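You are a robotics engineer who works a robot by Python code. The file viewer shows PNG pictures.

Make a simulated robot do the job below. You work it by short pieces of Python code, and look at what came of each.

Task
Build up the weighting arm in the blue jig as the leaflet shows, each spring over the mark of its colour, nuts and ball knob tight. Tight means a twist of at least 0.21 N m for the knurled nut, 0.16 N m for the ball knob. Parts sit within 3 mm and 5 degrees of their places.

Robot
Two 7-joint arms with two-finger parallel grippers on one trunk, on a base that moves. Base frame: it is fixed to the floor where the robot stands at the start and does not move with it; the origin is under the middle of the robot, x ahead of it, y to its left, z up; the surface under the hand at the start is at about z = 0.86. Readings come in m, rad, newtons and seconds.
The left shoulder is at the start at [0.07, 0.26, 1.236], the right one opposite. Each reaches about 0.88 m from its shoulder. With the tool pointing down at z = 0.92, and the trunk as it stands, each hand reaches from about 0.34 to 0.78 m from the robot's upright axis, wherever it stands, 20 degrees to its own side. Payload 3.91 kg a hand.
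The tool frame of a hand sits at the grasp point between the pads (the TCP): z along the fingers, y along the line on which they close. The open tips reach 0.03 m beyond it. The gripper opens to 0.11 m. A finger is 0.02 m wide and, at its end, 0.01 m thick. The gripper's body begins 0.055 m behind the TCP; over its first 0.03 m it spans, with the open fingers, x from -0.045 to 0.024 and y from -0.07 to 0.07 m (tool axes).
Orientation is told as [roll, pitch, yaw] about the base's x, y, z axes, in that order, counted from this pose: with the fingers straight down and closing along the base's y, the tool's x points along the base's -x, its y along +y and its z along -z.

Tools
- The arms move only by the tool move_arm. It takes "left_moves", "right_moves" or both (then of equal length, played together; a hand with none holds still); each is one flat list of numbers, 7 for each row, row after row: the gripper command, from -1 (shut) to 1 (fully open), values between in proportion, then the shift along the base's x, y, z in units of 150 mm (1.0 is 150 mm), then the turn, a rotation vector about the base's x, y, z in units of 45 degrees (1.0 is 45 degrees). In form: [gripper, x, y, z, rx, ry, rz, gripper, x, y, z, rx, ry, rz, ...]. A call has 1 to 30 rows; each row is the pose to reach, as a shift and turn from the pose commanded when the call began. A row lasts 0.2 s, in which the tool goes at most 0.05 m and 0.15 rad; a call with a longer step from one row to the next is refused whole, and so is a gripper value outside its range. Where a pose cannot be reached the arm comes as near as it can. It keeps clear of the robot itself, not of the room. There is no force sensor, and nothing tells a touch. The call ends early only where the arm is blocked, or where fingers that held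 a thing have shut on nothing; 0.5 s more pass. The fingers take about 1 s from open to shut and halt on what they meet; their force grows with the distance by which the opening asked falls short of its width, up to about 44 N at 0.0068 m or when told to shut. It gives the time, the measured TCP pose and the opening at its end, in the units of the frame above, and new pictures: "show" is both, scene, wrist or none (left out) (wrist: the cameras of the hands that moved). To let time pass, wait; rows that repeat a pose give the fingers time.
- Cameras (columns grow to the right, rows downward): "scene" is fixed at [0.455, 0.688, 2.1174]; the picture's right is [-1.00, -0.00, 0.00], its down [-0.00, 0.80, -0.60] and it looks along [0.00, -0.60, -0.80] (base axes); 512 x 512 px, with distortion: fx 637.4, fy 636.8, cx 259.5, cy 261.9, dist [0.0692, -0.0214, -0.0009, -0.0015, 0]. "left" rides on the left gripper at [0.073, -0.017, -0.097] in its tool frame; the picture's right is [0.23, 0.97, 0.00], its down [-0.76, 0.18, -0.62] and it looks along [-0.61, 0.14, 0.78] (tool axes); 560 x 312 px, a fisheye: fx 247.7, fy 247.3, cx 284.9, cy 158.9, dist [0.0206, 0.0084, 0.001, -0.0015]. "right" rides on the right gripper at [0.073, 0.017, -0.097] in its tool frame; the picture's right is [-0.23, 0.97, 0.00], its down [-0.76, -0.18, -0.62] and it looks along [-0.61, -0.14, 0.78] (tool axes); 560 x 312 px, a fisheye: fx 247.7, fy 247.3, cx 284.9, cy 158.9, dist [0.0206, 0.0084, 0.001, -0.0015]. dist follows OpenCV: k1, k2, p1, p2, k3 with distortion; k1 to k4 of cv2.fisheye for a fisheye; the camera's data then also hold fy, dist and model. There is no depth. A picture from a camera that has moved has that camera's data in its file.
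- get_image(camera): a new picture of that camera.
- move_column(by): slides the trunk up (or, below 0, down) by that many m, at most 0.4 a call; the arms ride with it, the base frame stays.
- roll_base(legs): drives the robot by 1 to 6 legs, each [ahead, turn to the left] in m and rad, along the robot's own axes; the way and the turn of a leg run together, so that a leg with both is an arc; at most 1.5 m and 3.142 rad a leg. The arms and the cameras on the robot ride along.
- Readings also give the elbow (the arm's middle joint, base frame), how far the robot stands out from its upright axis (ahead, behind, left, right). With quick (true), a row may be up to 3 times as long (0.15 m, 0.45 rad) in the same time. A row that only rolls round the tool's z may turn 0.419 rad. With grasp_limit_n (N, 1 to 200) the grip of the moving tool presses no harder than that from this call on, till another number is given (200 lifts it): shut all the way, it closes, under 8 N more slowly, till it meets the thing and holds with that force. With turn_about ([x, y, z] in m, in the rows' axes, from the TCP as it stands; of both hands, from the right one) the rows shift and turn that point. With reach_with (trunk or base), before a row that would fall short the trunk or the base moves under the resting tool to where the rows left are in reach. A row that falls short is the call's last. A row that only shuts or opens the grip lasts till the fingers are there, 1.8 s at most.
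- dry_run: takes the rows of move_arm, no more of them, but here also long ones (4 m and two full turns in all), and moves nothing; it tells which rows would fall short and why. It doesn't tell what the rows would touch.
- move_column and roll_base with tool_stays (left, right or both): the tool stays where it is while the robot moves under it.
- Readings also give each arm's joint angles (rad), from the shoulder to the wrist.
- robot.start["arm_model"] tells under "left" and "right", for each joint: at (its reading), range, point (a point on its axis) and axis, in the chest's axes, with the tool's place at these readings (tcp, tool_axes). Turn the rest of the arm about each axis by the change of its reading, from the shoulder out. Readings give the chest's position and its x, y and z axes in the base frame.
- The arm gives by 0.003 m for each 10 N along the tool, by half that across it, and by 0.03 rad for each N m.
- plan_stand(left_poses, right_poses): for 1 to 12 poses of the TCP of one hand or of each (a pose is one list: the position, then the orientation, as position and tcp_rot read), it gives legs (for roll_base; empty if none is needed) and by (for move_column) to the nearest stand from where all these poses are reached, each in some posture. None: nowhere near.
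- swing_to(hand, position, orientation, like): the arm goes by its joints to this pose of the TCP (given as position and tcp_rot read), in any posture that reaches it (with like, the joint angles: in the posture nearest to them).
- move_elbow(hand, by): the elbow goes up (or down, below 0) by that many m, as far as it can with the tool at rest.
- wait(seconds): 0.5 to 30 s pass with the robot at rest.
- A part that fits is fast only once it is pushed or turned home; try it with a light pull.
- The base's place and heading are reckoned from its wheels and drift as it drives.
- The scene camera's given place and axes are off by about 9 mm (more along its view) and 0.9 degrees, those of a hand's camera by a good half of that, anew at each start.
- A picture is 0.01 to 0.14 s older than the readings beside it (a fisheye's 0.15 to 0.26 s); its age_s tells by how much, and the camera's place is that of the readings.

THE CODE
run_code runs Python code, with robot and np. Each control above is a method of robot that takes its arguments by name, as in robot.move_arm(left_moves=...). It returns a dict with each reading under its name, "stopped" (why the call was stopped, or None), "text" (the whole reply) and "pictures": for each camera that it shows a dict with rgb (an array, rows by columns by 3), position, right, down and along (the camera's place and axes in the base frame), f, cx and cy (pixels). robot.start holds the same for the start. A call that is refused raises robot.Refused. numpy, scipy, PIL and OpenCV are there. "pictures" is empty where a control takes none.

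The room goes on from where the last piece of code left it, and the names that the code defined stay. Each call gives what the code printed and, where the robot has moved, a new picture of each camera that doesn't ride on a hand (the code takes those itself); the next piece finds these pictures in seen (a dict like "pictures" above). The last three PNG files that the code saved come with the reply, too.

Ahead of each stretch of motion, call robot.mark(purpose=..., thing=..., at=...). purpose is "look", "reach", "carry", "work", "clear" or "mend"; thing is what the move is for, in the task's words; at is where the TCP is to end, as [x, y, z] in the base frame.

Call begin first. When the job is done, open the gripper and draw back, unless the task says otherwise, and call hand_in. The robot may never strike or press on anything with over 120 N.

Request:
begin()

```text
The code runs in /workdir/runs/start0.
time_s: 0.0
left_position: [0.3169, 0.001, 1.2388]
left_tcp_rot: [0.0, 0.001, 0.001]
left_finger_gap: 0.11
left_joint angles: [2.423, 0.073, -1.524, 2.04, -1.189, 0.785, -2.562]
left_elbow: [0.3208, 0.2583, 1.5201]
right_position: [0.3542, -0.427, 1.2512]
right_tcp_rot: [0.0, -0.001, 0.001]
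right_finger_gap: 0.1101
right_joint angles: [-0.038, 2.416, 0.33, 2.108, -1.227, 0.824, 2.426]
right_elbow: [0.1102, -0.5031, 1.522]
trunk travel left (down, up): [-0.746, 0.194]
robot x, y, heading: [-0.0023, -0.0018, 0.002]
stands out: [0.41, 0.284, 0.328, 0.586]
chest position: [0.0006, -0.0004, 1.2362]
chest axes: [[1.0, 0.0, -0.0001], [0.0, 1.0, 0.0002], [0.0001, -0.0002, 1.0]]
at 0 s; pictures: scene
```

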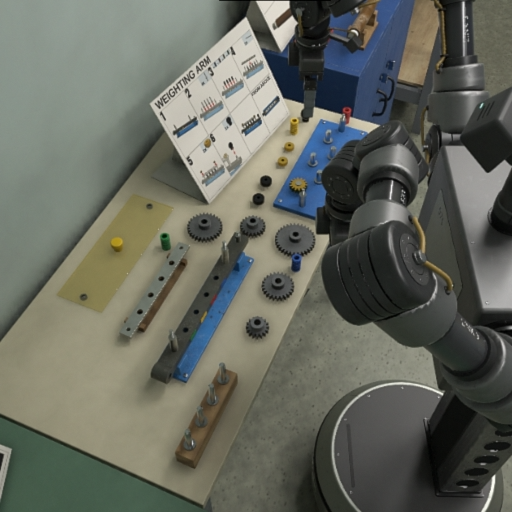

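```python
import cv2, pprint
from PIL import Image
print(robot.start.keys())
pprint.pprint({k:v for k,v in robot.start.items() if k not in('pictures','text')})
def save(im,name,s=1):
    im=np.asarray(im)
    if s!=1: im=cv2.resize(im,None,fx=s,fy=s,interpolation=cv2.INTER_CUBIC)
    Image.fromarray(im).save(name)
P={}
for c in ['scene','left','right']:
    r=robot.get_image(camera=c)
    P[c]=r['pictures'][c]
    print({k:v for k,v in P[c].items() if k!='rgb'})
    save(P[c]['rgb'],c+'.png',2)
```

```text
dict_keys(['stopped', 'text', 'time_s', 'left_position', 'left_tcp_rot', 'left_finger_gap', 'left_joint angles', 'left_elbow', 'right_position', 'right_tcp_rot', 'right_finger_gap', 'right_joint angles', 'right_elbow', 'trunk travel left (down, up)', 'robot x, y, heading', 'stands out', 'chest position', 'chest axes', 'pictures', 'arm_model'])
{'arm_model': {'left': {'at': [2.42217,
                               0.07295,
                               -1.52315,
                               2.04116,
                               -1.18909,
                               0.78627,
                               -2.56145],
                        'axis': [[0.0, -1.0, 0.0002],
                                 [-0.7523, 0.0001, 0.6588],
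                                 [-0.6571, -0.073, -0.7503],
                                 [0.7537, -0.0477, -0.6555],
                                 [-0.5912, 0.3863, -0.708],
                                 [0.5471, 0.8371, -0.0002],
                                 [-0.0002, 0.0003, 1.0]],
                        'point': [[0.0699, 0.188, 0.0],
                                  [0.0699, 0.2604, 0.0],
                                  [0.1445, 0.2687, 0.0852],
                                  [0.3189, 0.2571, 0.2866],
                                  [0.2706, 0.0314, 0.2475],
                                  [0.3166, 0.0013, 0.1928],
                                  [0.3166, 0.0013, 0.1378]],
                        'range': [[-1.15192, 2.96706],
                                  [-0.40143, 2.56563],
                                  [-2.56563, 2.56563],
                                  [0.03491, 2.51327],
                                  [-1.46608, 1.46608],
                                  [-2.00713, 2.00713],
                                  [-3.00197, 3.00197]],
                        'slides': [False,
                                   False,
                                   False,
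                                   False,
                                   False,
                                   False,
                                   False],
                        'tcp': [0.3166, 0.0013, 0.0028],
                        'tool_axes': [[-1.0, -0.0013, -0.0002],
                                      [-0.0013, 1.0, -0.0003],
                                      [0.0002, -0.0003, -1.0]]},
               'right': {'at': [-0.0377,
                                2.41606,
                                0.32917,
                                2.10836,
                                -1.22627,
                                0.82362,
                                2.42601],
                         'axis': [[0.0, -1.0, 0.0002],
                                  [-0.9993, 0.0, 0.0376],
                                  [0.0282, -0.6633, 0.7478],
                                  [-0.2994, 0.7081, 0.6394],
                                  [0.5125, -0.446, 0.7338],
                                  [0.6564, 0.7544, 0.0],
                                  [0.0003, -0.0002, -1.0]],
                         'point': [[0.0699, -0.1876, 0.0001],
                                   [0.0699, -0.2599, 0.0001],
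                                   [0.0731, -0.3352, 0.085],
                                   [0.1101, -0.5034, 0.2886],
                                   [0.3128, -0.3902, 0.2582],
                                   [0.3557, -0.4276, 0.2055],
                                   [0.3557, -0.4276, 0.1505]],
                         'range': [[-1.15192, 2.96706],
                                   [-0.40143, 2.56563],
                                   [-2.56563, 2.56563],
                                   [0.03491, 2.51327],
                                   [-1.46608, 1.46608],
                                   [-2.00713, 2.00713],
                                   [-3.00197, 3.00197]],
                         'slides': [False,
                                    False,
                                    False,
                                    False,
                                    False,
                                    False,
                                    False],
                         'tcp': [0.3557, -0.4276, 0.0155],
                         'tool_axes': [[-1.0, 0.0004, -0.0003],
                                       [0.0004, 1.0, -0.0002],
                                       [0.0003, -0.0002, -1.0]]}},
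 'chest axes': [[1.0, 0.0, -0.0001],
                [0.0, 1.0, 0.0002],
                [0.0001, -0.0002, 1.0]],
 'chest position': [0.0006, -0.0004, 1.2362],
 'left_elbow': [0.3208, 0.2583, 1.5201],
 'left_finger_gap': 0.11,
 'left_joint angles': [2.423, 0.073, -1.524, 2.04, -1.189, 0.785, -2.562],
 'left_position': [0.3169, 0.001, 1.2388],
 'left_tcp_rot': [0.0, 0.001, 0.001],
 'right_elbow': [0.1102, -0.5031, 1.522],
 'right_finger_gap': 0.1101,
 'right_joint angles': [-0.038, 2.416, 0.33, 2.108, -1.227, 0.824, 2.426],
 'right_position': [0.3542, -0.427, 1.2512],
 'right_tcp_rot': [0.0, -0.001, 0.001],
 'robot x, y, heading': [-0.0023, -0.0018, 0.002],
 'stands out': [0.41, 0.284, 0.328, 0.586],
 'stopped': None,
 'time_s': 0.0,
 'trunk travel left (down, up)': [-0.746, 0.194]}
{'position': array([0.455 , 0.688 , 2.1174]), 'right': array([-1.    , -0.0023,  0.    ]), 'down': array([-0.0018,  0.8017, -0.5977]), 'along': array([ 0.0014, -0.5977, -0.8017]), 'f': 637.4, 'cx': 259.5, 'cy': 261.9, 'fy': 636.8, 'dist': array([ 0.0692, -0.0214, -0.0009, -0.0015,  0.    ]), 'model': 'radial', 'age_s': 0.052}
{'position': array([ 0.2439, -0.0178,  1.3361]), 'right': array([-0.2296,  0.9733, -0.0012]), 'down': array([0.7615, 0.1803, 0.6227]), 'along': array([ 0.6062,  0.142 , -0.7825]), 'f': 247.7, 'cx': 284.9, 'cy': 158.9, 'fy': 247.3, 'dist': array([ 0.0206,  0.0084,  0.001 , -0.0015]), 'model': 'fisheye', 'age_s': 0.23}
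{'position': array([ 0.2837, -0.411 ,  1.3483]), 'right': array([2.277e-01, 9.737e-01, 1.000e-04]), 'down': array([ 0.7619, -0.1783,  0.6227]), 'along': array([ 0.6064, -0.1418, -0.7825]), 'f': 247.7, 'cx': 284.9, 'cy': 158.9, 'fy': 247.3, 'dist': array([ 0.0206,  0.0084,  0.001 , -0.0015]), 'model': 'fisheye', 'age_s': 0.222}
at 0 s; pictures: scene.png, left.png, right.png
```

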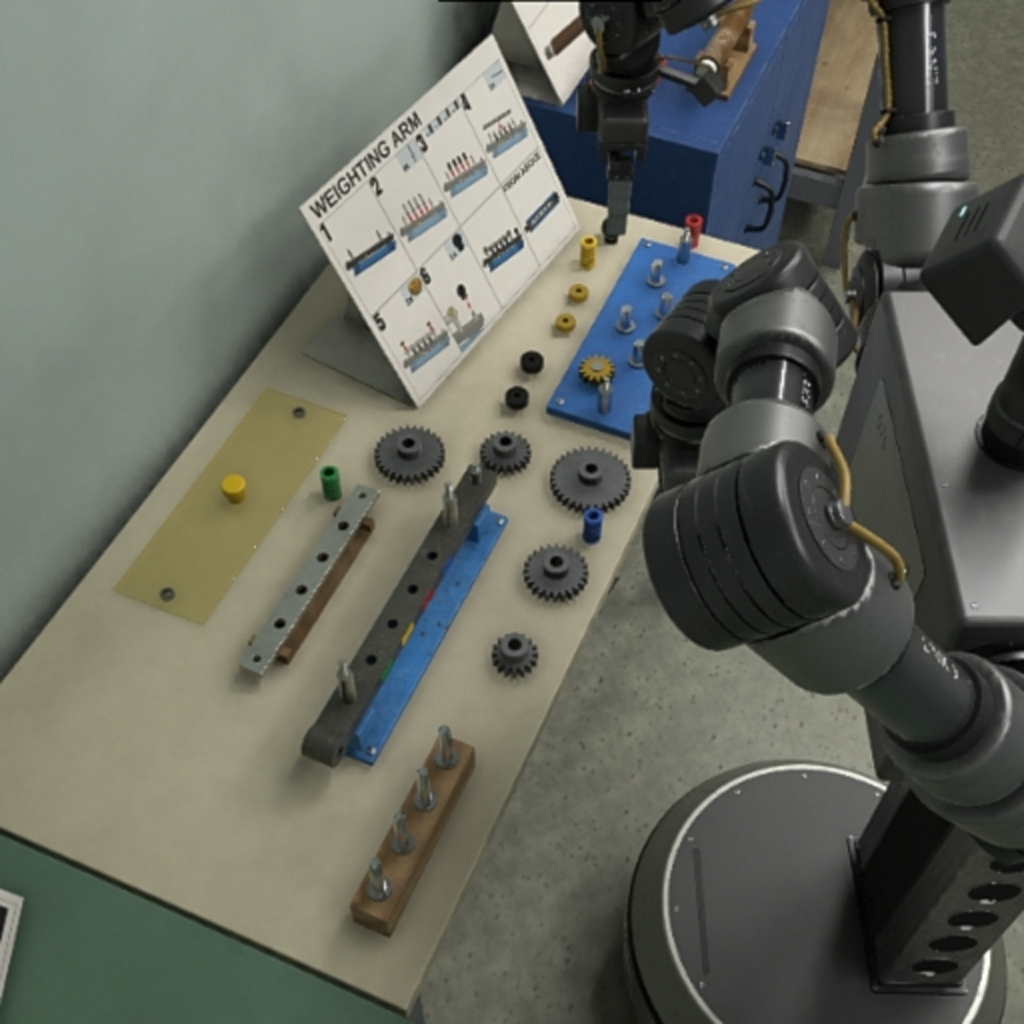

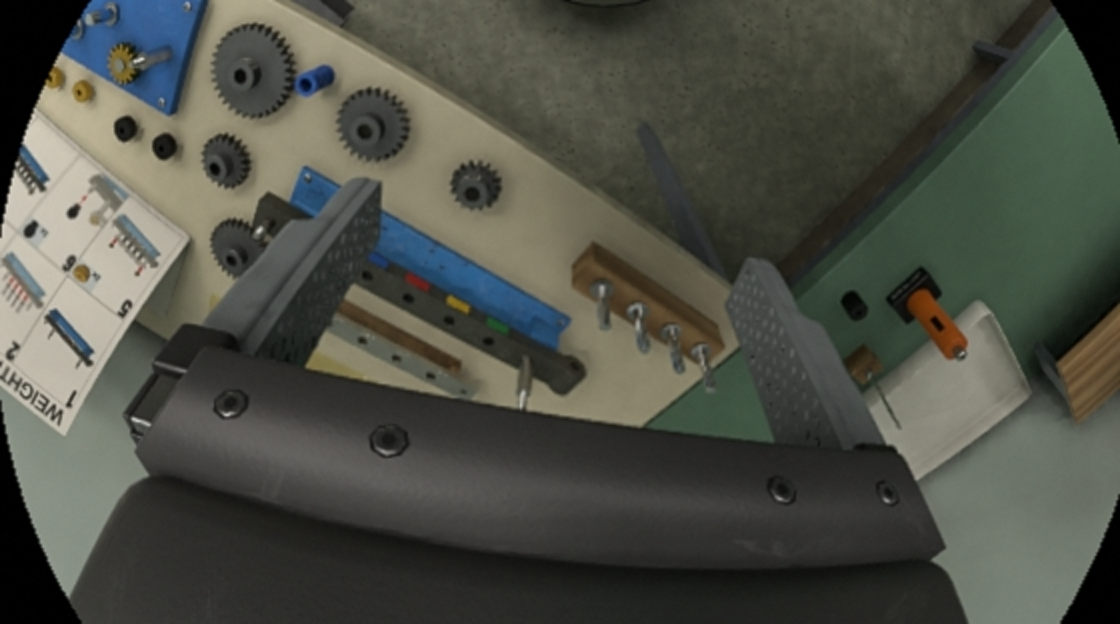

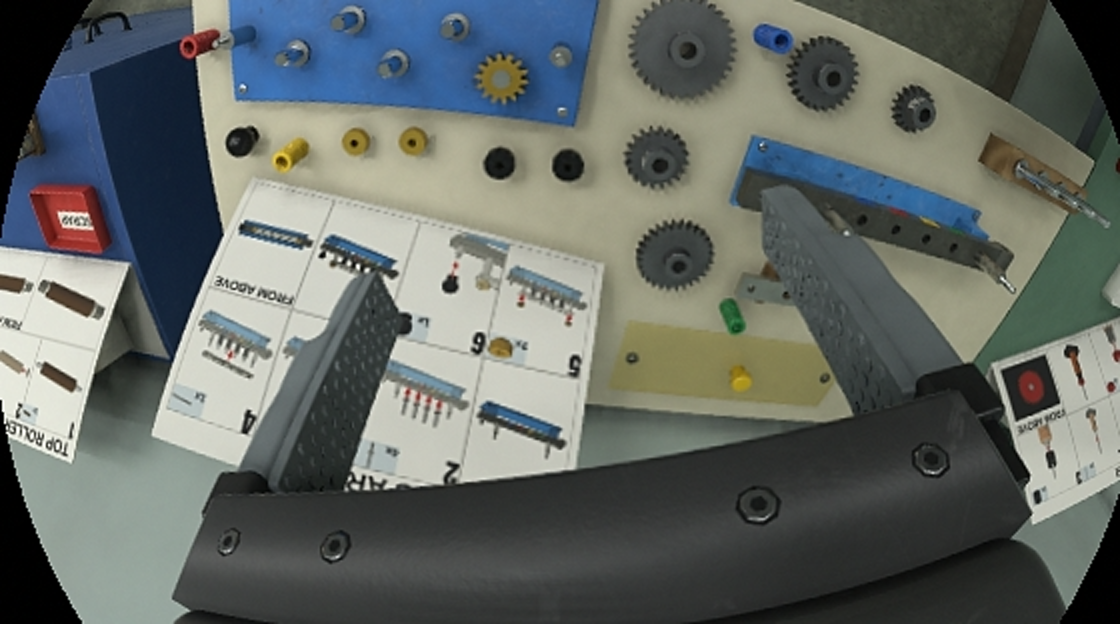

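```python
def grab(c,n=6):
    ps=[robot.get_image(camera=c)['pictures'][c] for _ in range(n)]
    p=dict(ps[-1]); p['rgb']=np.mean([q['rgb'].astype(float) for q in ps],0).round().astype(np.uint8)
    return p
for c in ['scene','left','right']: P[c]=grab(c,10)
P0=dict(P)
def crop(p,x0,y0,x1,y1,s,name,rot=False):
    im=p['rgb'][y0:y1,x0:x1]
    im=cv2.resize(im,None,fx=s,fy=s,interpolation=cv2.INTER_LANCZOS4)
    if rot: im=im[::-1,::-1]
    Image.fromarray(np.ascontiguousarray(im)).save(name)
crop(P['scene'],140,10,300,210,6,'a.png')
crop(P['right'],60,80,320,260,5,'b.png',True)
crop(P['left'],0,40,110,230,6,'c.png',True)
```

```text
at 0 s; pictures: a.png, b.png, c.png
```

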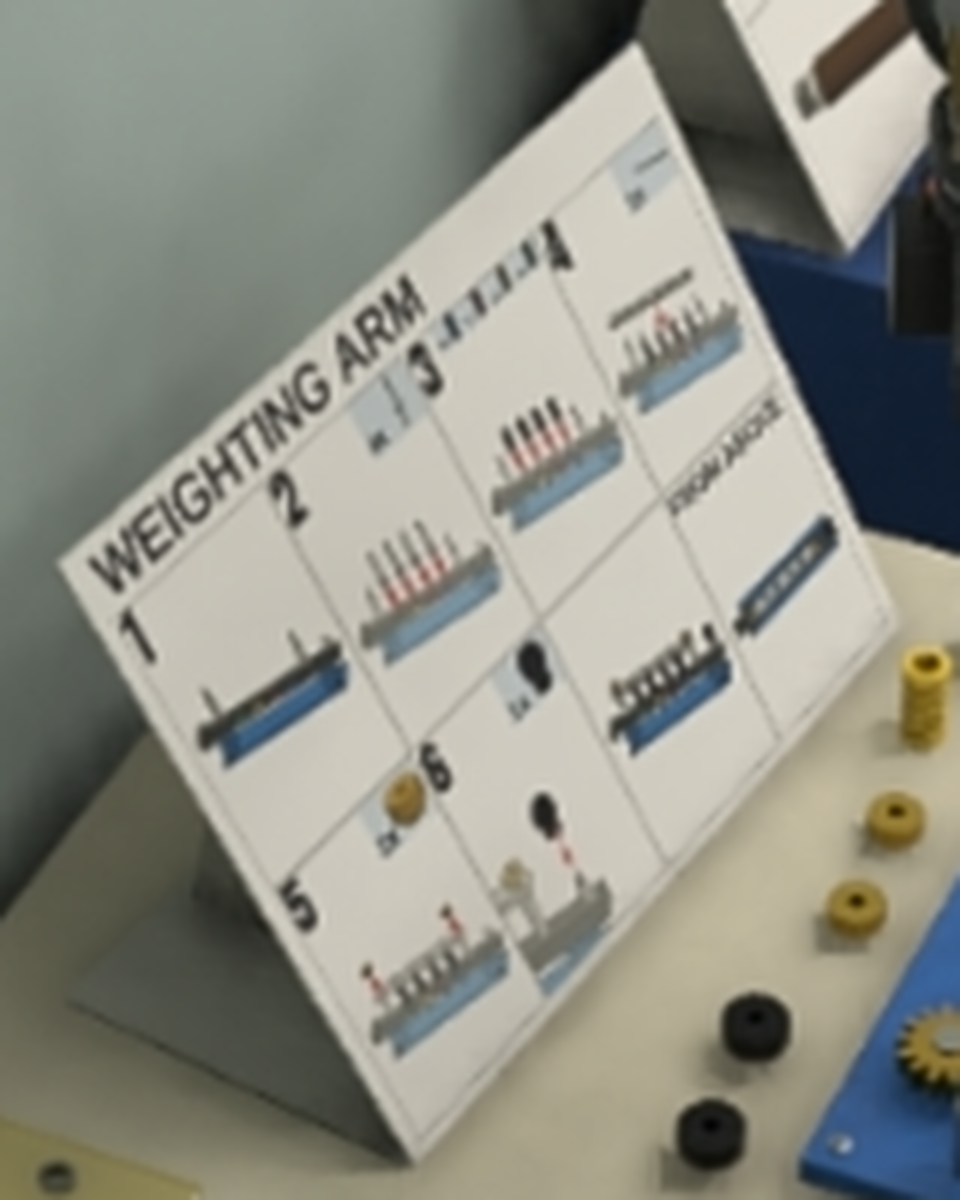

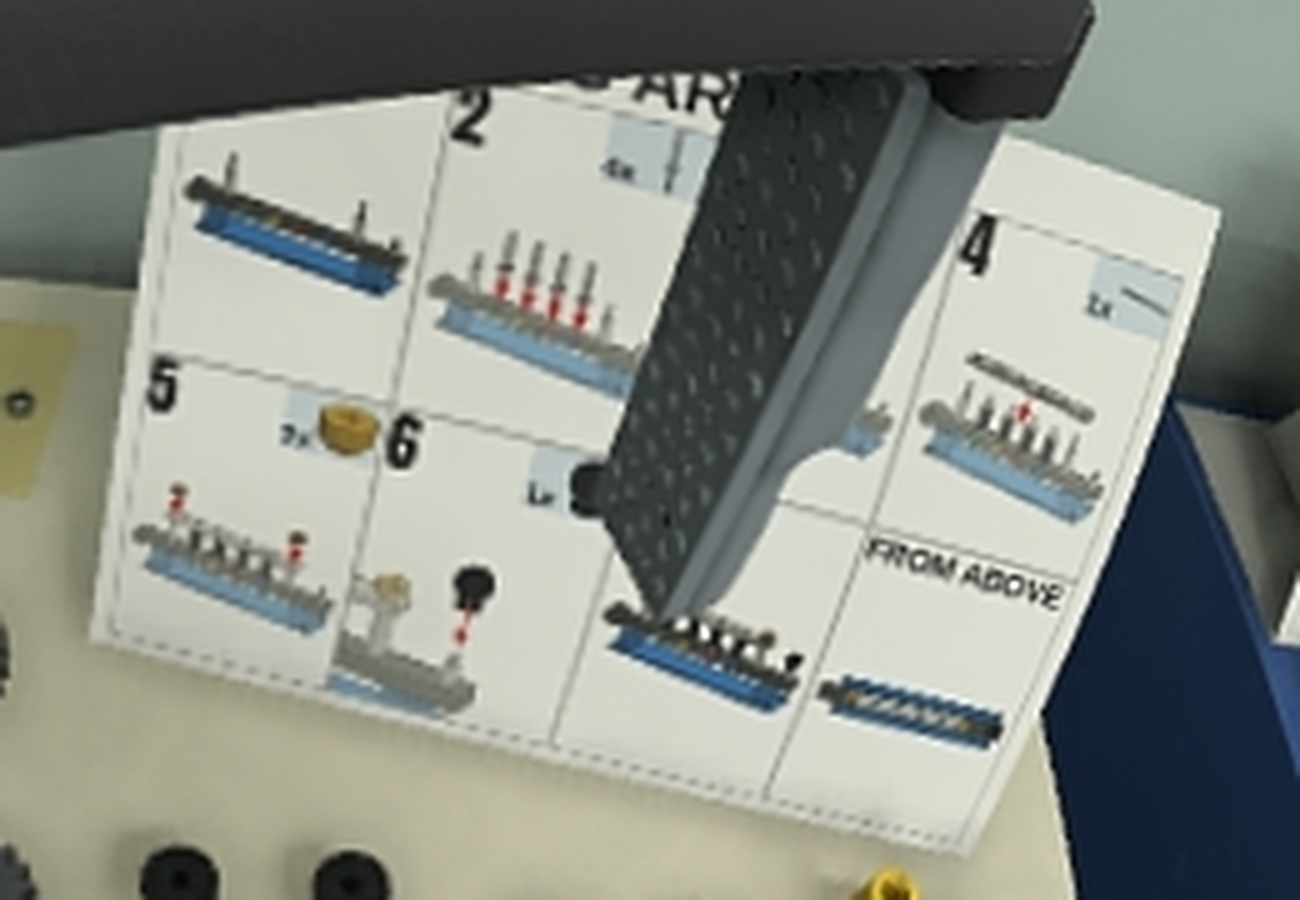

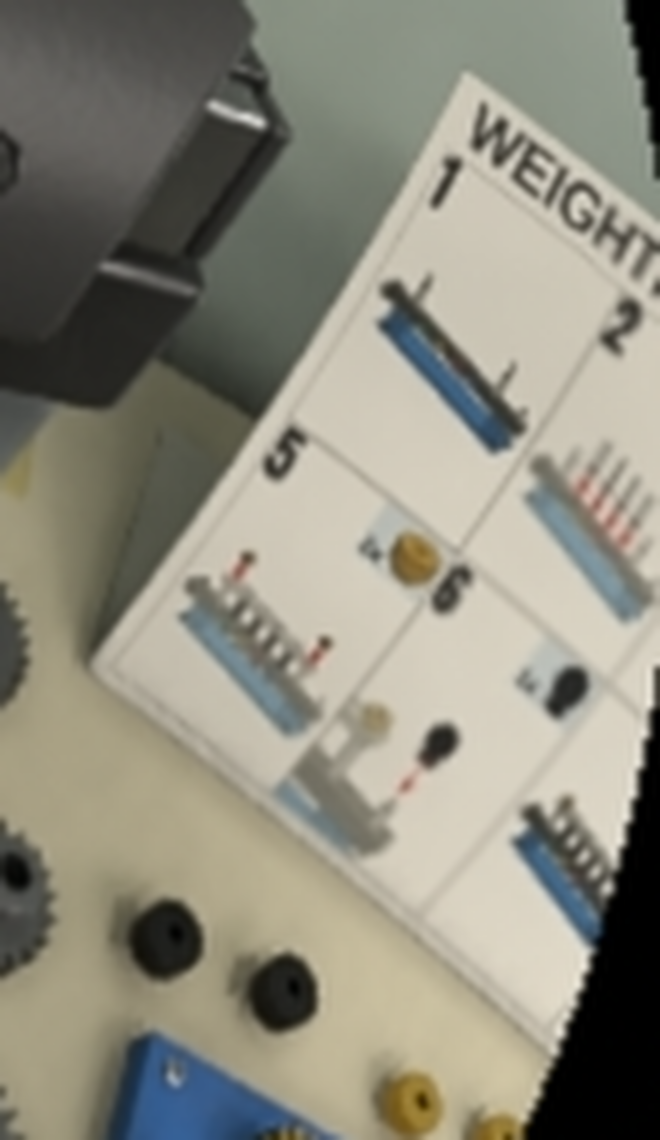

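```python
from scipy.spatial.transform import Rotation as Rot
from scipy.optimize import least_squares
def camR(p): return np.stack([p['right'],p['down'],p['along']],1)
def K(p): return np.array([[p['f'],0,p['cx']],[0,p['fy'],p['cy']],[0,0,1.]])
def proj(p,X):
    X=np.atleast_2d(np.asarray(X,float)); c=(X-p['position'])@camR(p)
    d=p['dist']
    if p['model']=='fisheye':
        r=np.hypot(c[:,0],c[:,1])+1e-12; th=np.arctan2(r,c[:,2])
        td=th*(1+d[0]*th**2+d[1]*th**4+d[2]*th**6+d[3]*th**8)
        x=c[:,0]/r*td;y=c[:,1]/r*td
    else:
        a=c[:,0]/c[:,2];b=c[:,1]/c[:,2];r2=a*a+b*b
        k=1+d[0]*r2+d[1]*r2**2+d[4]*r2**3
        x=a*k+2*d[2]*a*b+d[3]*(r2+2*a*a); y=b*k+d[2]*(r2+2*b*b)+2*d[3]*a*b
    return np.stack([x*p['f']+p['cx'],y*p['fy']+p['cy']],1)
def ray(p,uv):
    uv=np.asarray(uv,float).reshape(-1,1,2)
    if p['model']=='fisheye':
        x=(uv[:,0,0]-p['cx'])/p['f'];y=(uv[:,0,1]-p['cy'])/p['fy'];td=np.hypot(x,y)+1e-12;th=td.copy();d=p['dist']
        for _ in range(20): th=td/(1+d[0]*th**2+d[1]*th**4+d[2]*th**6+d[3]*th**8)
        v=np.stack([x/td*np.sin(th),y/td*np.sin(th),np.cos(th)],1)
    else:
        n=cv2.undistortPoints(uv,K(p),np.asarray(p['dist'],float))[:,0]
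        v=np.c_[n,np.ones(len(n))]
    v=v@camR(p).T
    return v/np.linalg.norm(v,axis=1,keepdims=True)
def onz(p,uv,z):
    v=ray(p,uv); t=(z-p['position'][2])/v[:,2]
    return (p['position']+v*t[:,None]).squeeze()
def tri(obs):
    A=np.zeros((3,3));b=np.zeros(3)
    for p,uv in obs:
        v=ray(p,uv)[0];M=np.eye(3)-np.outer(v,v);A+=M;b+=M@p['position']
    X=np.linalg.solve(A,b)
    return X,[np.round(proj(p,X)[0]-uv,1) for p,uv in obs]
from PIL import ImageDraw
def zoom(p,x0,y0,x1,y1,s,name,pts=None,step=10):
    im=cv2.resize(p['rgb'][y0:y1,x0:x1],None,fx=s,fy=s,interpolation=cv2.INTER_CUBIC)
    I=Image.fromarray(im);d=ImageDraw.Draw(I)
    for x in range((x0//step+1)*step,x1,step):
        X=(x-x0+.5)*s; d.line([X,0,X,6],fill=(255,0,255)); d.text((X-8,7),str(x),fill=(255,0,255))
    for y in range((y0//step+1)*step,y1,step):
        Y=(y-y0+.5)*s; d.line([0,Y,6,Y],fill=(255,0,255)); d.text((8,Y-5),str(y),fill=(255,0,255))
    if pts is not None:
        for u,v in pts:
            X=(u-x0+.5)*s;Y=(v-y0+.5)*s; d.ellipse([X-1.2,Y-1.2,X+1.2,Y+1.2],fill=(255,0,0))
    I.save(name)
np.set_printoptions(precision=4,suppress=True)
zoom(P['scene'],110,220,270,400,6,'a.png')
zoom(P['scene'],160,350,260,480,8,'b.png')
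zoom(P['left'],110,70,380,220,5,'c.png')
```

```text
at 0 s; pictures: a.png, b.png, c.png
```

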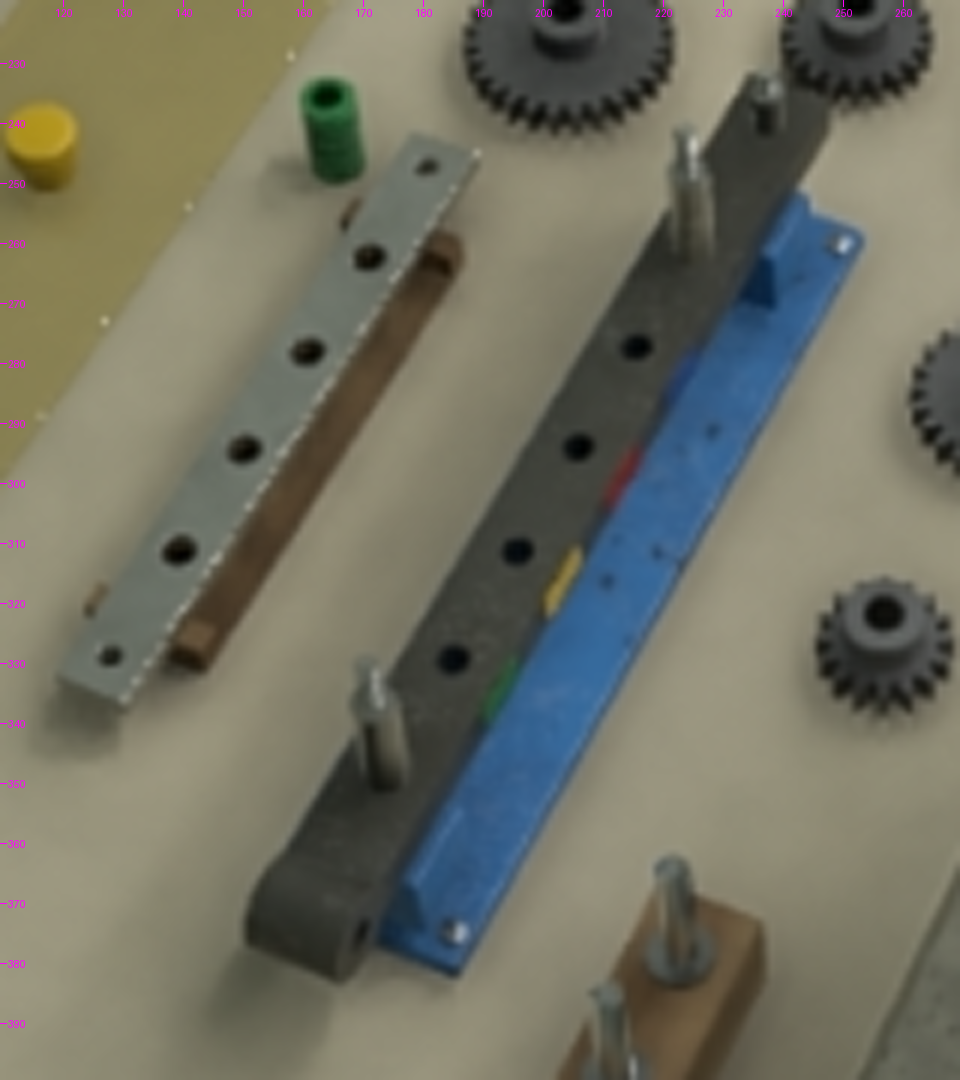

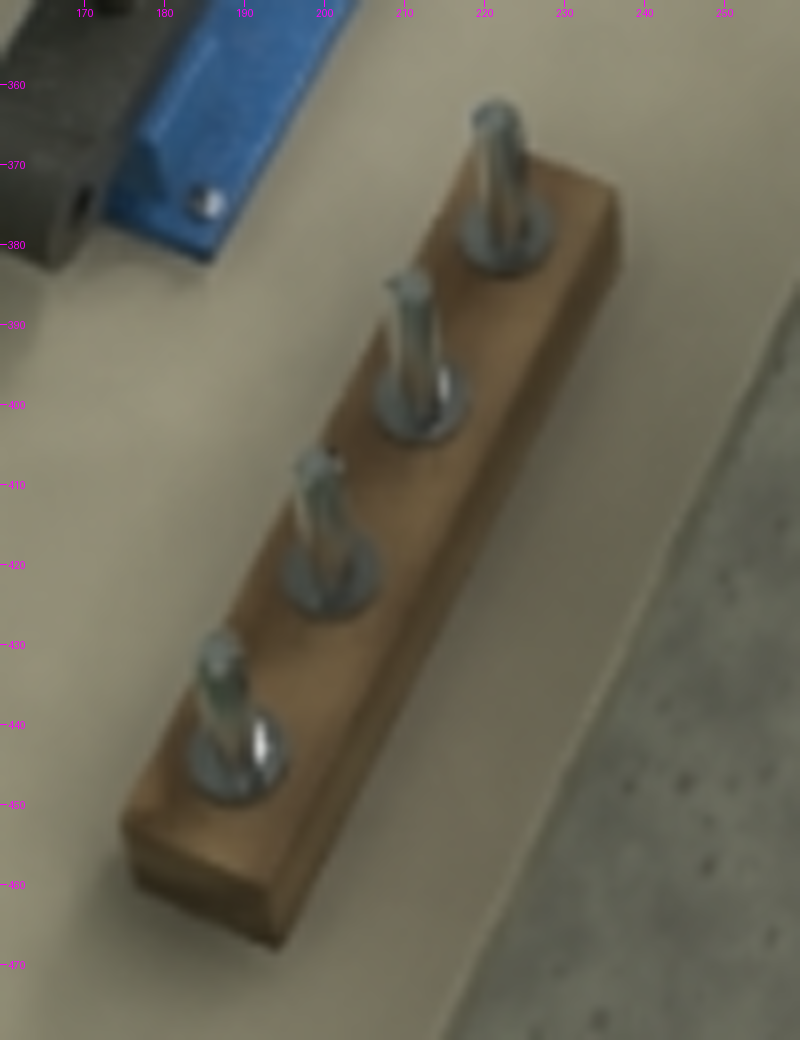

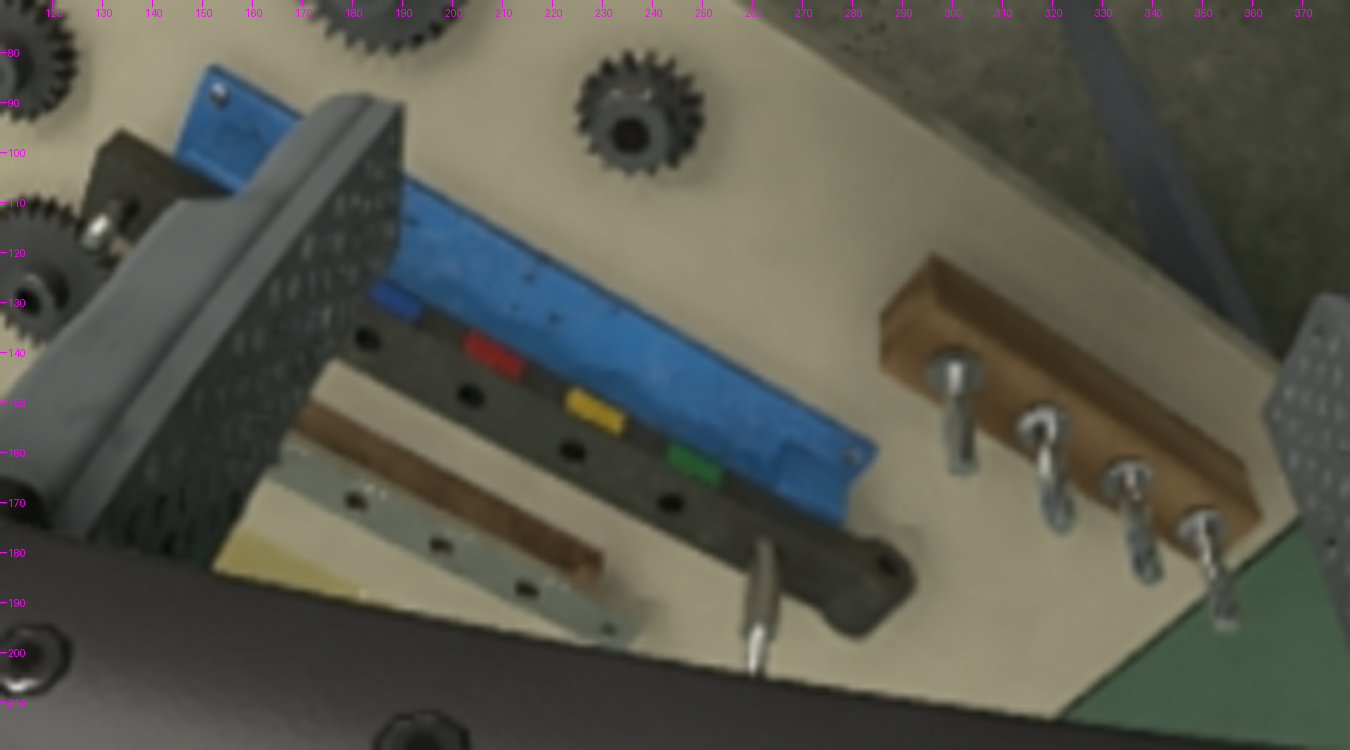

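```python
zoom(P['scene'],240,90,380,290,6,'a.png')
zoom(P['right'],80,0,320,110,6,'b.png')
zoom(P['right'],300,0,560,210,5,'c.png')
```

```text
at 0 s; pictures: a.png, b.png, c.png
```

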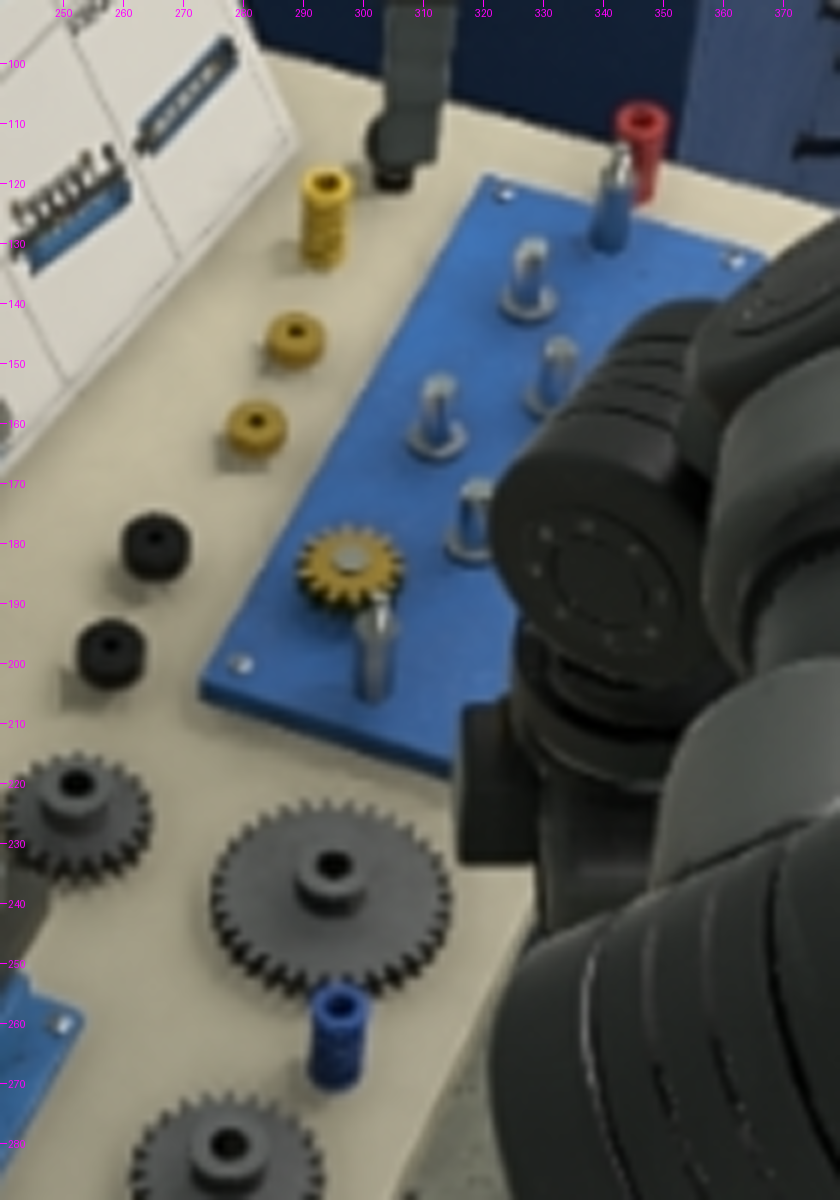

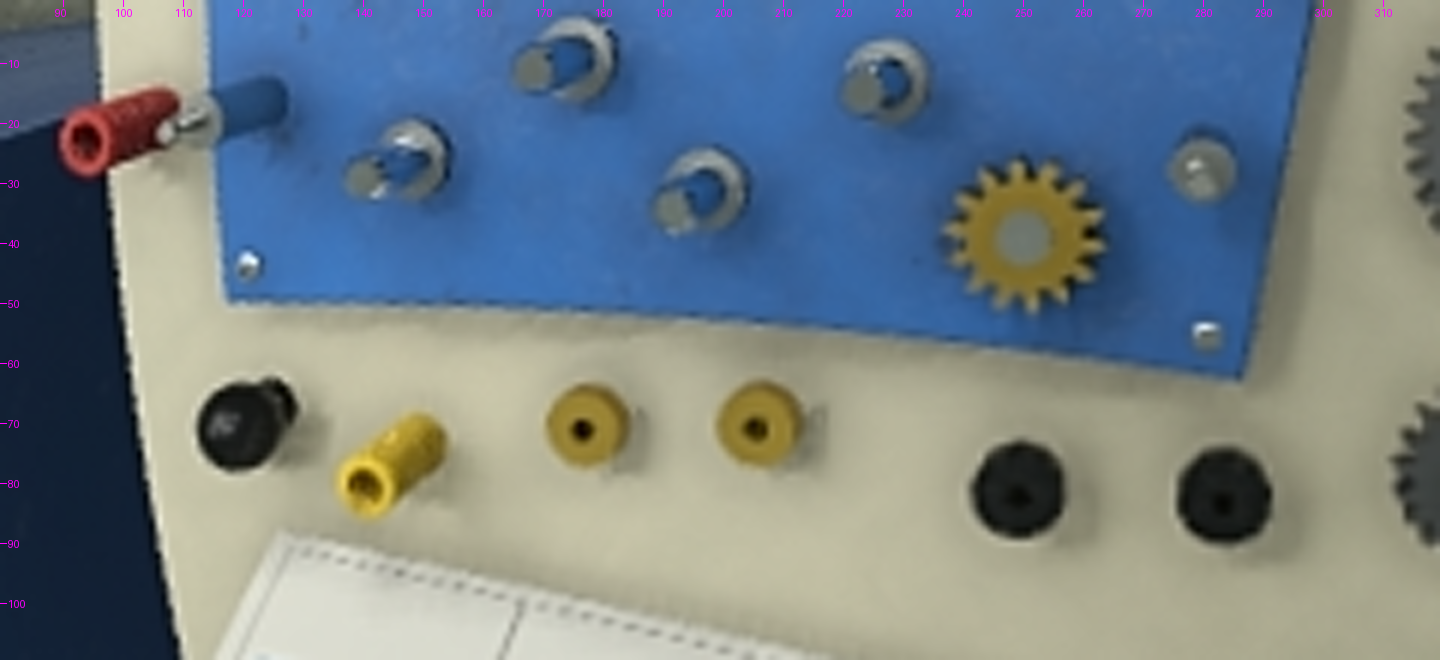

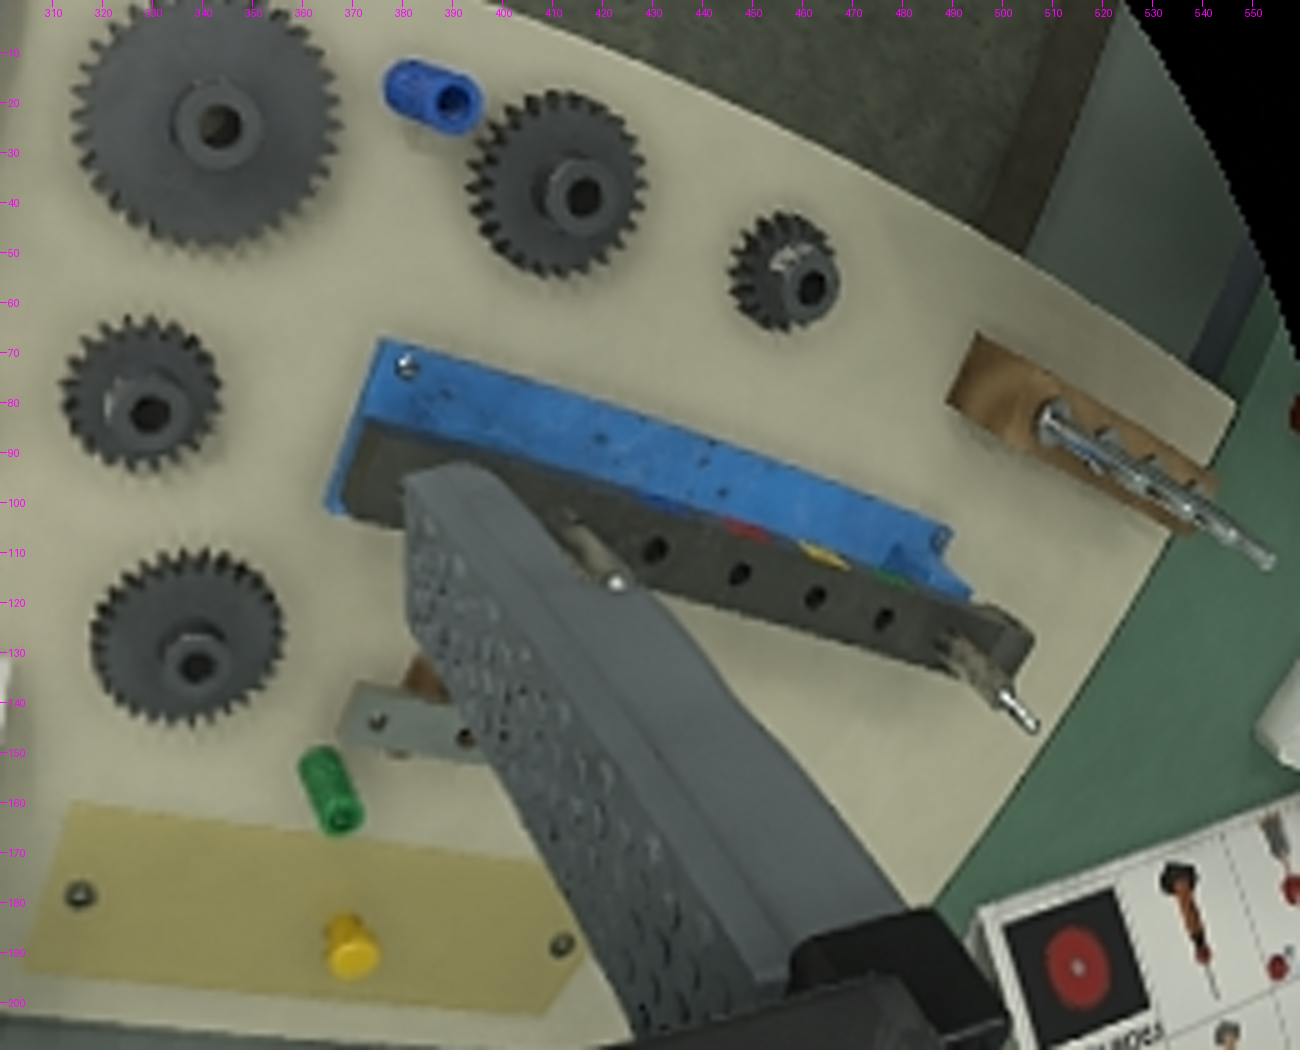

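```python
zoom(P['left'],10,0,220,150,6,'a.png')
```

```text
at 0 s; pictures: a.png
```

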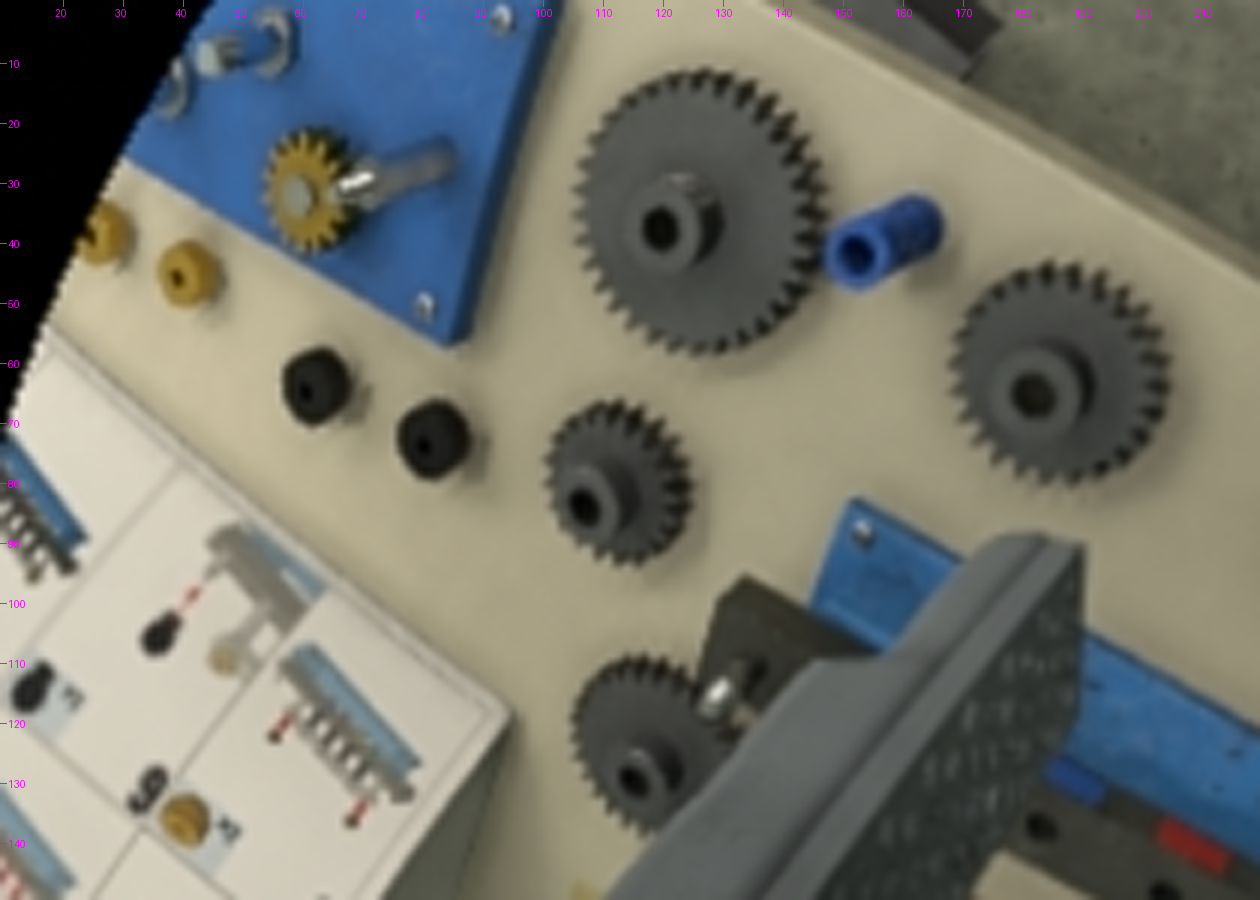

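```python
OBS=[] # (shot, point, uv, sigma)
SH={'s0':('scene',P0['scene']),'l0':('left',P0['left']),'r0':('right',P0['right'])}
def add(shot,x0,y0,s,sig=0.4,**kw):
    for k,(X,Y) in kw.items():
        OBS[:]=[o for o in OBS if not(o[0]==shot and o[1]==k)]
        OBS.append((shot,k,np.array([x0+X/s-.5,y0+Y/s-.5]),sig))
add('s0',110,220,6,hB=(637,346),hR=(578,447),hY=(518,551),hG=(454,659),b0=(427,166),b1=(369,257),b2=(307,352),b3=(244,450),b4=(179,550),b5=(110,656),jR=(843,243),jL=(455,932),gS=(884,613),sG=(327,95),yk=(42,128))
add('s0',110,220,6,sig=.8,stR=(686,135),stL=(369,667),stK=(763,84))
add('s0',160,350,8,sig=.7,p1=(496,117),p2=(409,286),p3=(317,465),p4=(221,648),c1=(506,235),c2=(421,400),c3=(331,574),c4=(238,755))
add('s0',240,90,6,sY=(327,183),sR=(642,119),nA=(296,331),nB=(257,421),k1=(155,537),k2=(111,646),gM=(77,783),gB=(333,864),sB=(340,1005),g3=(229,1146),psN=(240,664),psF=(504,193),bg=(350,557))
add('r0',80,0,6,sR=(86,143),sY=(366,486),nA=(583,430),nB=(757,428),k1=(1018,496),k2=(1223,503),psF=(248,265),psN=(1207,334),bg=(1024,238))
add('r0',300,0,5,gB=(221,126),sB=(454,101),g3=(584,197),gS=(812,287),gM=(150,414),g4=(197,667),jR=(406,367),jL=(938,539),hB=(654,550),hR=(740,574),hY=(815,597),hG=(883,619),b0=(378,721),b1=(466,738),sG=(342,817),yk=(353,955))
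add('r0',300,0,5,sig=.8,stR=(617,583),stL=(1033,727),p4=(1268,562))
add('l0',10,0,6,gB=(660,229),sB=(856,256),g3=(1033,394),gM=(584,506),g4=(634,778),jR=(863,532),nB=(178,277),k1=(305,390),k2=(424,445),psN=(425,305),bg=(299,194))
add('l0',10,0,6,sig=.8,stK=(712,703))
add('l0',110,70,5,gS=(630,134),hB=(368,339),hR=(470,395),hY=(572,451),hG=(671,503),jL=(852,458),b2=(355,500),b3=(441,545),b4=(526,589),b5=(609,628))
add('l0',110,70,5,sig=.7,p1=(962,463),p2=(1059,520),p3=(1148,573),p4=(1226,622),c1=(954,372),c2=(1043,428),c3=(1128,481),c4=(1201,528))
CAL={c:np.zeros(6) for c in ['scene','left','right']}
def corr(p,d):
    q=dict(p);R=camR(p);q['position']=p['position']+R@d[:3]
    R2=R@Rot.from_rotvec(d[3:6]).as_matrix();q['right'],q['down'],q['along']=R2.T
    return q
PT={}
def BA(extra=None,verbose=True,shot_sig=(0.0005,0.0015)):
    cnt={}
    for o in OBS: cnt[o[1]]=cnt.get(o[1],0)+1
    names=[k for k in cnt if cnt[k]>1]
    for k in names:
        if k not in PT: PT[k]=tri([(SH[o[0]][1],o[2]) for o in OBS if o[1]==k])[0]
    cams=list(CAL); shots=[s for s in SH if any(o[0]==s for o in OBS)]
    x0=np.r_[np.concatenate([CAL[c] for c in cams]),np.zeros(6*len(shots)),np.concatenate([PT[k] for k in names])]
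    n0=18+6*len(shots)
    so={s:[o for o in OBS if o[0]==s and o[1] in names] for s in shots}
    def un(x): return {c:x[6*i:6*i+6] for i,c in enumerate(cams)},{s:x[18+6*i:24+6*i] for i,s in enumerate(shots)},{k:x[n0+3*i:n0+3*i+3] for i,k in enumerate(names)}
    def f(x):
        cal,sd,pt=un(x);r=[]
        for s in shots:
            c,p=SH[s];q=corr(p,cal[c]+sd[s])
            if so[s]: r.append(((proj(q,[pt[o[1]] for o in so[s]])-np.array([o[2] for o in so[s]]))/np.array([o[3] for o in so[s]])[:,None]).ravel())
            r.append(sd[s]/np.repeat(shot_sig,3))
        for c in cams:
            r.append(cal[c]/(np.array([.006,.006,.01,.01,.01,.01])*(1 if c=='scene' else .55)))
        if extra: r.append(np.atleast_1d(extra(cal,pt)))
        return np.concatenate(r)
    res=least_squares(f,x0,x_scale=0.001,loss='soft_l1',f_scale=2)
    cal,sd,pt=un(res.x);CAL.update(cal);PT.update(pt)
    sg=np.sqrt(np.diag(np.linalg.inv(res.jac.T@res.jac)));cs,_,ps=un(sg)
    global SD; SD=sd
    if verbose:
        print('cost',res.cost,len(res.fun)-len(x0))
        for c in cams: print(c,cal[c],cs[c])
        for k in names: print(k,pt[k],ps[k]*1000)
    for s in shots:
        c,p=SH[s];q=corr(p,cal[c]+sd[s])
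        for o in so[s]:
            e=proj(q,pt[o[1]])[0]-o[2]
            if np.linalg.norm(e)>2.5*o[3]: print('res',s,o[1],e)
BA()
```

```text
cost 17.937929681786645 74
scene [ 0.003  -0.0011  0.0049  0.0039  0.0002 -0.0082] [0.0048 0.005  0.0089 0.0039 0.0039 0.0047]
left [ 0.0024  0.002  -0.0008  0.0047 -0.003  -0.0018] [0.0028 0.0027 0.0038 0.0046 0.0042 0.0037]
right [-0.0019 -0.0003  0.0038 -0.0025  0.0014  0.005 ] [0.0031 0.0027 0.004  0.0046 0.0041 0.0039]
hB [ 0.5535 -0.163   0.9271] [4.2475 3.1922 5.1235]
hR [ 0.5729 -0.1167  0.9272] [4.335  3.2489 5.1302]
hY [ 0.5925 -0.0706  0.927 ] [4.4305 3.3338 5.1428]
hG [ 0.6122 -0.0245  0.9268] [4.5358 3.4535 5.1674]
b0 [ 0.6463 -0.2791  0.8889] [4.8267 3.4886 5.5603]
b1 [ 0.6663 -0.2334  0.8885] [4.908  3.47   5.5484]
b2 [ 0.6861 -0.1872  0.8872] [5.0605 3.6335 5.804 ]
b3 [ 0.7055 -0.1405  0.8876] [5.15   3.6329 5.7749]
b4 [ 0.7244 -0.0937  0.8891] [5.2429 3.6732 5.75  ]
b5 [ 0.7441 -0.0477  0.8879] [5.3554 3.7627 5.7632]
jR [ 0.4784 -0.2549  0.8725] [4.1146 3.2758 5.5301]
jL [0.6103 0.0559 0.8722] [4.6865 3.7886 5.5787]
gS [ 0.4577 -0.0674  0.8909] [3.9829 3.2853 5.3004]
sG [ 0.6872 -0.3024  0.9052] [5.025  3.5657 5.5096]
yk [ 0.8033 -0.2937  0.8919] [5.7205 3.8075 5.7605]
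stR [ 0.5295 -0.2146  0.9884] [4.812  3.4106 5.2826]
stL [0.6311 0.0224 1.0003] [4.6549 3.7998 5.1002]
stK [ 0.5086 -0.2747  0.9518] [4.49   4.492  6.4414]
p1 [0.5267 0.0822 0.9711] [4.2675 3.7385 5.1665]
p2 [0.546  0.1281 0.9709] [4.3589 3.9413 5.1611]
p3 [0.5653 0.1746 0.9711] [4.4608 4.1676 5.1839]
p4 [0.585  0.22   0.9722] [4.5625 4.3787 5.1552]
c1 [0.5272 0.0827 0.9085] [4.4061 3.8661 5.653 ]
c2 [0.5467 0.1287 0.9085] [4.504  4.0636 5.6433]
c3 [0.5661 0.1757 0.9096] [4.6077 4.2855 5.6538]
c4 [0.5857 0.2213 0.909 ] [4.7242 4.5218 5.7047]
sY [ 0.3603 -0.7319  0.9038] [4.2819 7.1545 8.0254]
sR [ 0.207  -0.7818  0.9018] [ 4.6352 10.4814 11.0968]
nA [ 0.375  -0.6593  0.877 ] [4.2298 5.7082 7.2893]
nB [ 0.3943 -0.5991  0.8772] [4.1627 4.8358 6.4302]
k1 [ 0.4406 -0.5207  0.8815] [4.182  4.2125 6.0307]
k2 [ 0.4601 -0.4557  0.8807] [4.17   3.8506 5.835 ]
gM [ 0.4732 -0.3667  0.8917] [4.101  3.4727 5.5466]
gB [ 0.3663 -0.3234  0.8923] [3.7641 3.2931 5.4523]
sB [ 0.3661 -0.2396  0.9059] [3.7019 3.1331 5.2391]
g3 [ 0.4105 -0.1816  0.8911] [3.8262 3.1561 5.309 ]
psN [ 0.4032 -0.4473  0.8788] [3.9827 3.7786 5.8354]
psF [ 0.2725 -0.7585  0.8756] [4.2808 8.7026 9.8177]
bg [ 0.3551 -0.4908  0.8994] [3.8728 3.9552 5.8605]
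g4 [ 0.5948 -0.3626  0.8913] [4.7651 3.5951 5.7755]
res s0 stR [2.2836 0.9787]
at 0 s; pictures: none, as the robot has not moved
```

```python
for c in ['left','right']:
  for i in range(3):
    r=robot.get_image(camera=c); p=r['pictures'][c]
    print({k:v for k,v in r.items() if k not in('pictures',)}, repr(list(p['position'])),list(p['right']))
print(robot.start['text'])
print([m for m in dir(robot) if not m.startswith('_')])
R0=np.diag([-1.,1,-1])
def Ryaw(deg): return Rot.from_euler('z',deg,degrees=True)
def dry(hand,wps):
    p0=np.array(robot.start[hand+'_position']);rows=[]
    for x,y,z,yaw in wps: rows+=[0,*((np.array([x,y,z])-p0)/.15),0,0,yaw/45]
    r=robot.dry_run(**{hand+'_moves':[float(v) for v in rows]}); print(r['text'])
dry('left',[(.527,.082,1.07,67),(.527,.082,.97,67),(.612,-.025,1.05,67),(.5535,-.163,.98,67),(.585,.22,.97,67)])
dry('left',[(.527,.082,1.07,-23),(.527,.082,.97,-23),(.612,-.025,1.05,-23),(.5535,-.163,.98,-23),(.585,.22,.97,-23)])
dry('right',[(.366,-.24,.91,67),(.5535,-.163,1.05,67),(.207,-.782,.91,67),(.36,-.732,.91,67),(.687,-.302,.91,67),(.612,-.025,.98,67),(.696,-.164,.9,67),(.631,.022,1.01,67)])
```

```text
{'stopped': None, 'text': 'taken', 'taken': ''} [np.float64(0.2439), np.float64(-0.0178), np.float64(1.3361)] [np.float64(-0.2296), np.float64(0.9733), np.float64(-0.0012)]
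{'stopped': None, 'text': 'taken', 'taken': ''} [np.float64(0.2439), np.float64(-0.0178), np.float64(1.3361)] [np.float64(-0.2296), np.float64(0.9733), np.float64(-0.0012)]
{'stopped': None, 'text': 'taken', 'taken': ''} [np.float64(0.2439), np.float64(-0.0178), np.float64(1.3361)] [np.float64(-0.2296), np.float64(0.9733), np.float64(-0.0012)]
{'stopped': None, 'text': 'taken', 'taken': ''} [np.float64(0.2837), np.float64(-0.411), np.float64(1.3483)] [np.float64(0.2277), np.float64(0.9737), np.float64(0.0001)]
{'stopped': None, 'text': 'taken', 'taken': ''} [np.float64(0.2837), np.float64(-0.411), np.float64(1.3483)] [np.float64(0.2277), np.float64(0.9737), np.float64(0.0001)]
{'stopped': None, 'text': 'taken', 'taken': ''} [np.float64(0.2837), np.float64(-0.411), np.float64(1.3483)] [np.float64(0.2277), np.float64(0.9737), np.float64(0.0001)]
time_s: 0.0
left_position: [0.3169, 0.001, 1.2388]
left_tcp_rot: [0.0, 0.001, 0.001]
left_finger_gap: 0.11
left_joint angles: [2.423, 0.073, -1.524, 2.04, -1.189, 0.785, -2.562]
left_elbow: [0.3208, 0.2583, 1.5201]
right_position: [0.3542, -0.427, 1.2512]
right_tcp_rot: [0.0, -0.001, 0.001]
right_finger_gap: 0.1101
right_joint angles: [-0.038, 2.416, 0.33, 2.108, -1.227, 0.824, 2.426]
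right_elbow: [0.1102, -0.5031, 1.522]
trunk travel left (down, up): [-0.746, 0.194]
robot x, y, heading: [-0.0023, -0.0018, 0.002]
stands out: [0.41, 0.284, 0.328, 0.586]
chest position: [0.0006, -0.0004, 1.2362]
chest axes: [[1.0, 0.0, -0.0001], [0.0, 1.0, 0.0002], [0.0001, -0.0002, 1.0]]
['Refused', 'start']
left hand would fall short: row 4, 5 (row 4: joint 2 at its end (1 is at the shoulder); short by 0.098 m and 0.0 rad; another posture of the arm reaches the last pose; with reach_with the robot looks for a place from which the rows are in reach)
left hand would fall short: row 1, 2, 3, 4, 5 (row 1: joint 3, 7 at its end (1 is at the shoulder); short by 0.087 m and 0.122 rad; another posture of the arm reaches the last pose; with reach_with the robot looks for a place from which the rows are in reach)
right hand would fall short: row 1, 2, 3 (row 1: joint 1, 2 at its end (1 is at the shoulder); short by 0.038 m and 0.105 rad; another posture of the arm reaches the last pose; with reach_with the robot looks for a place from which the rows are in reach)
at 0 s; pictures: scene
```

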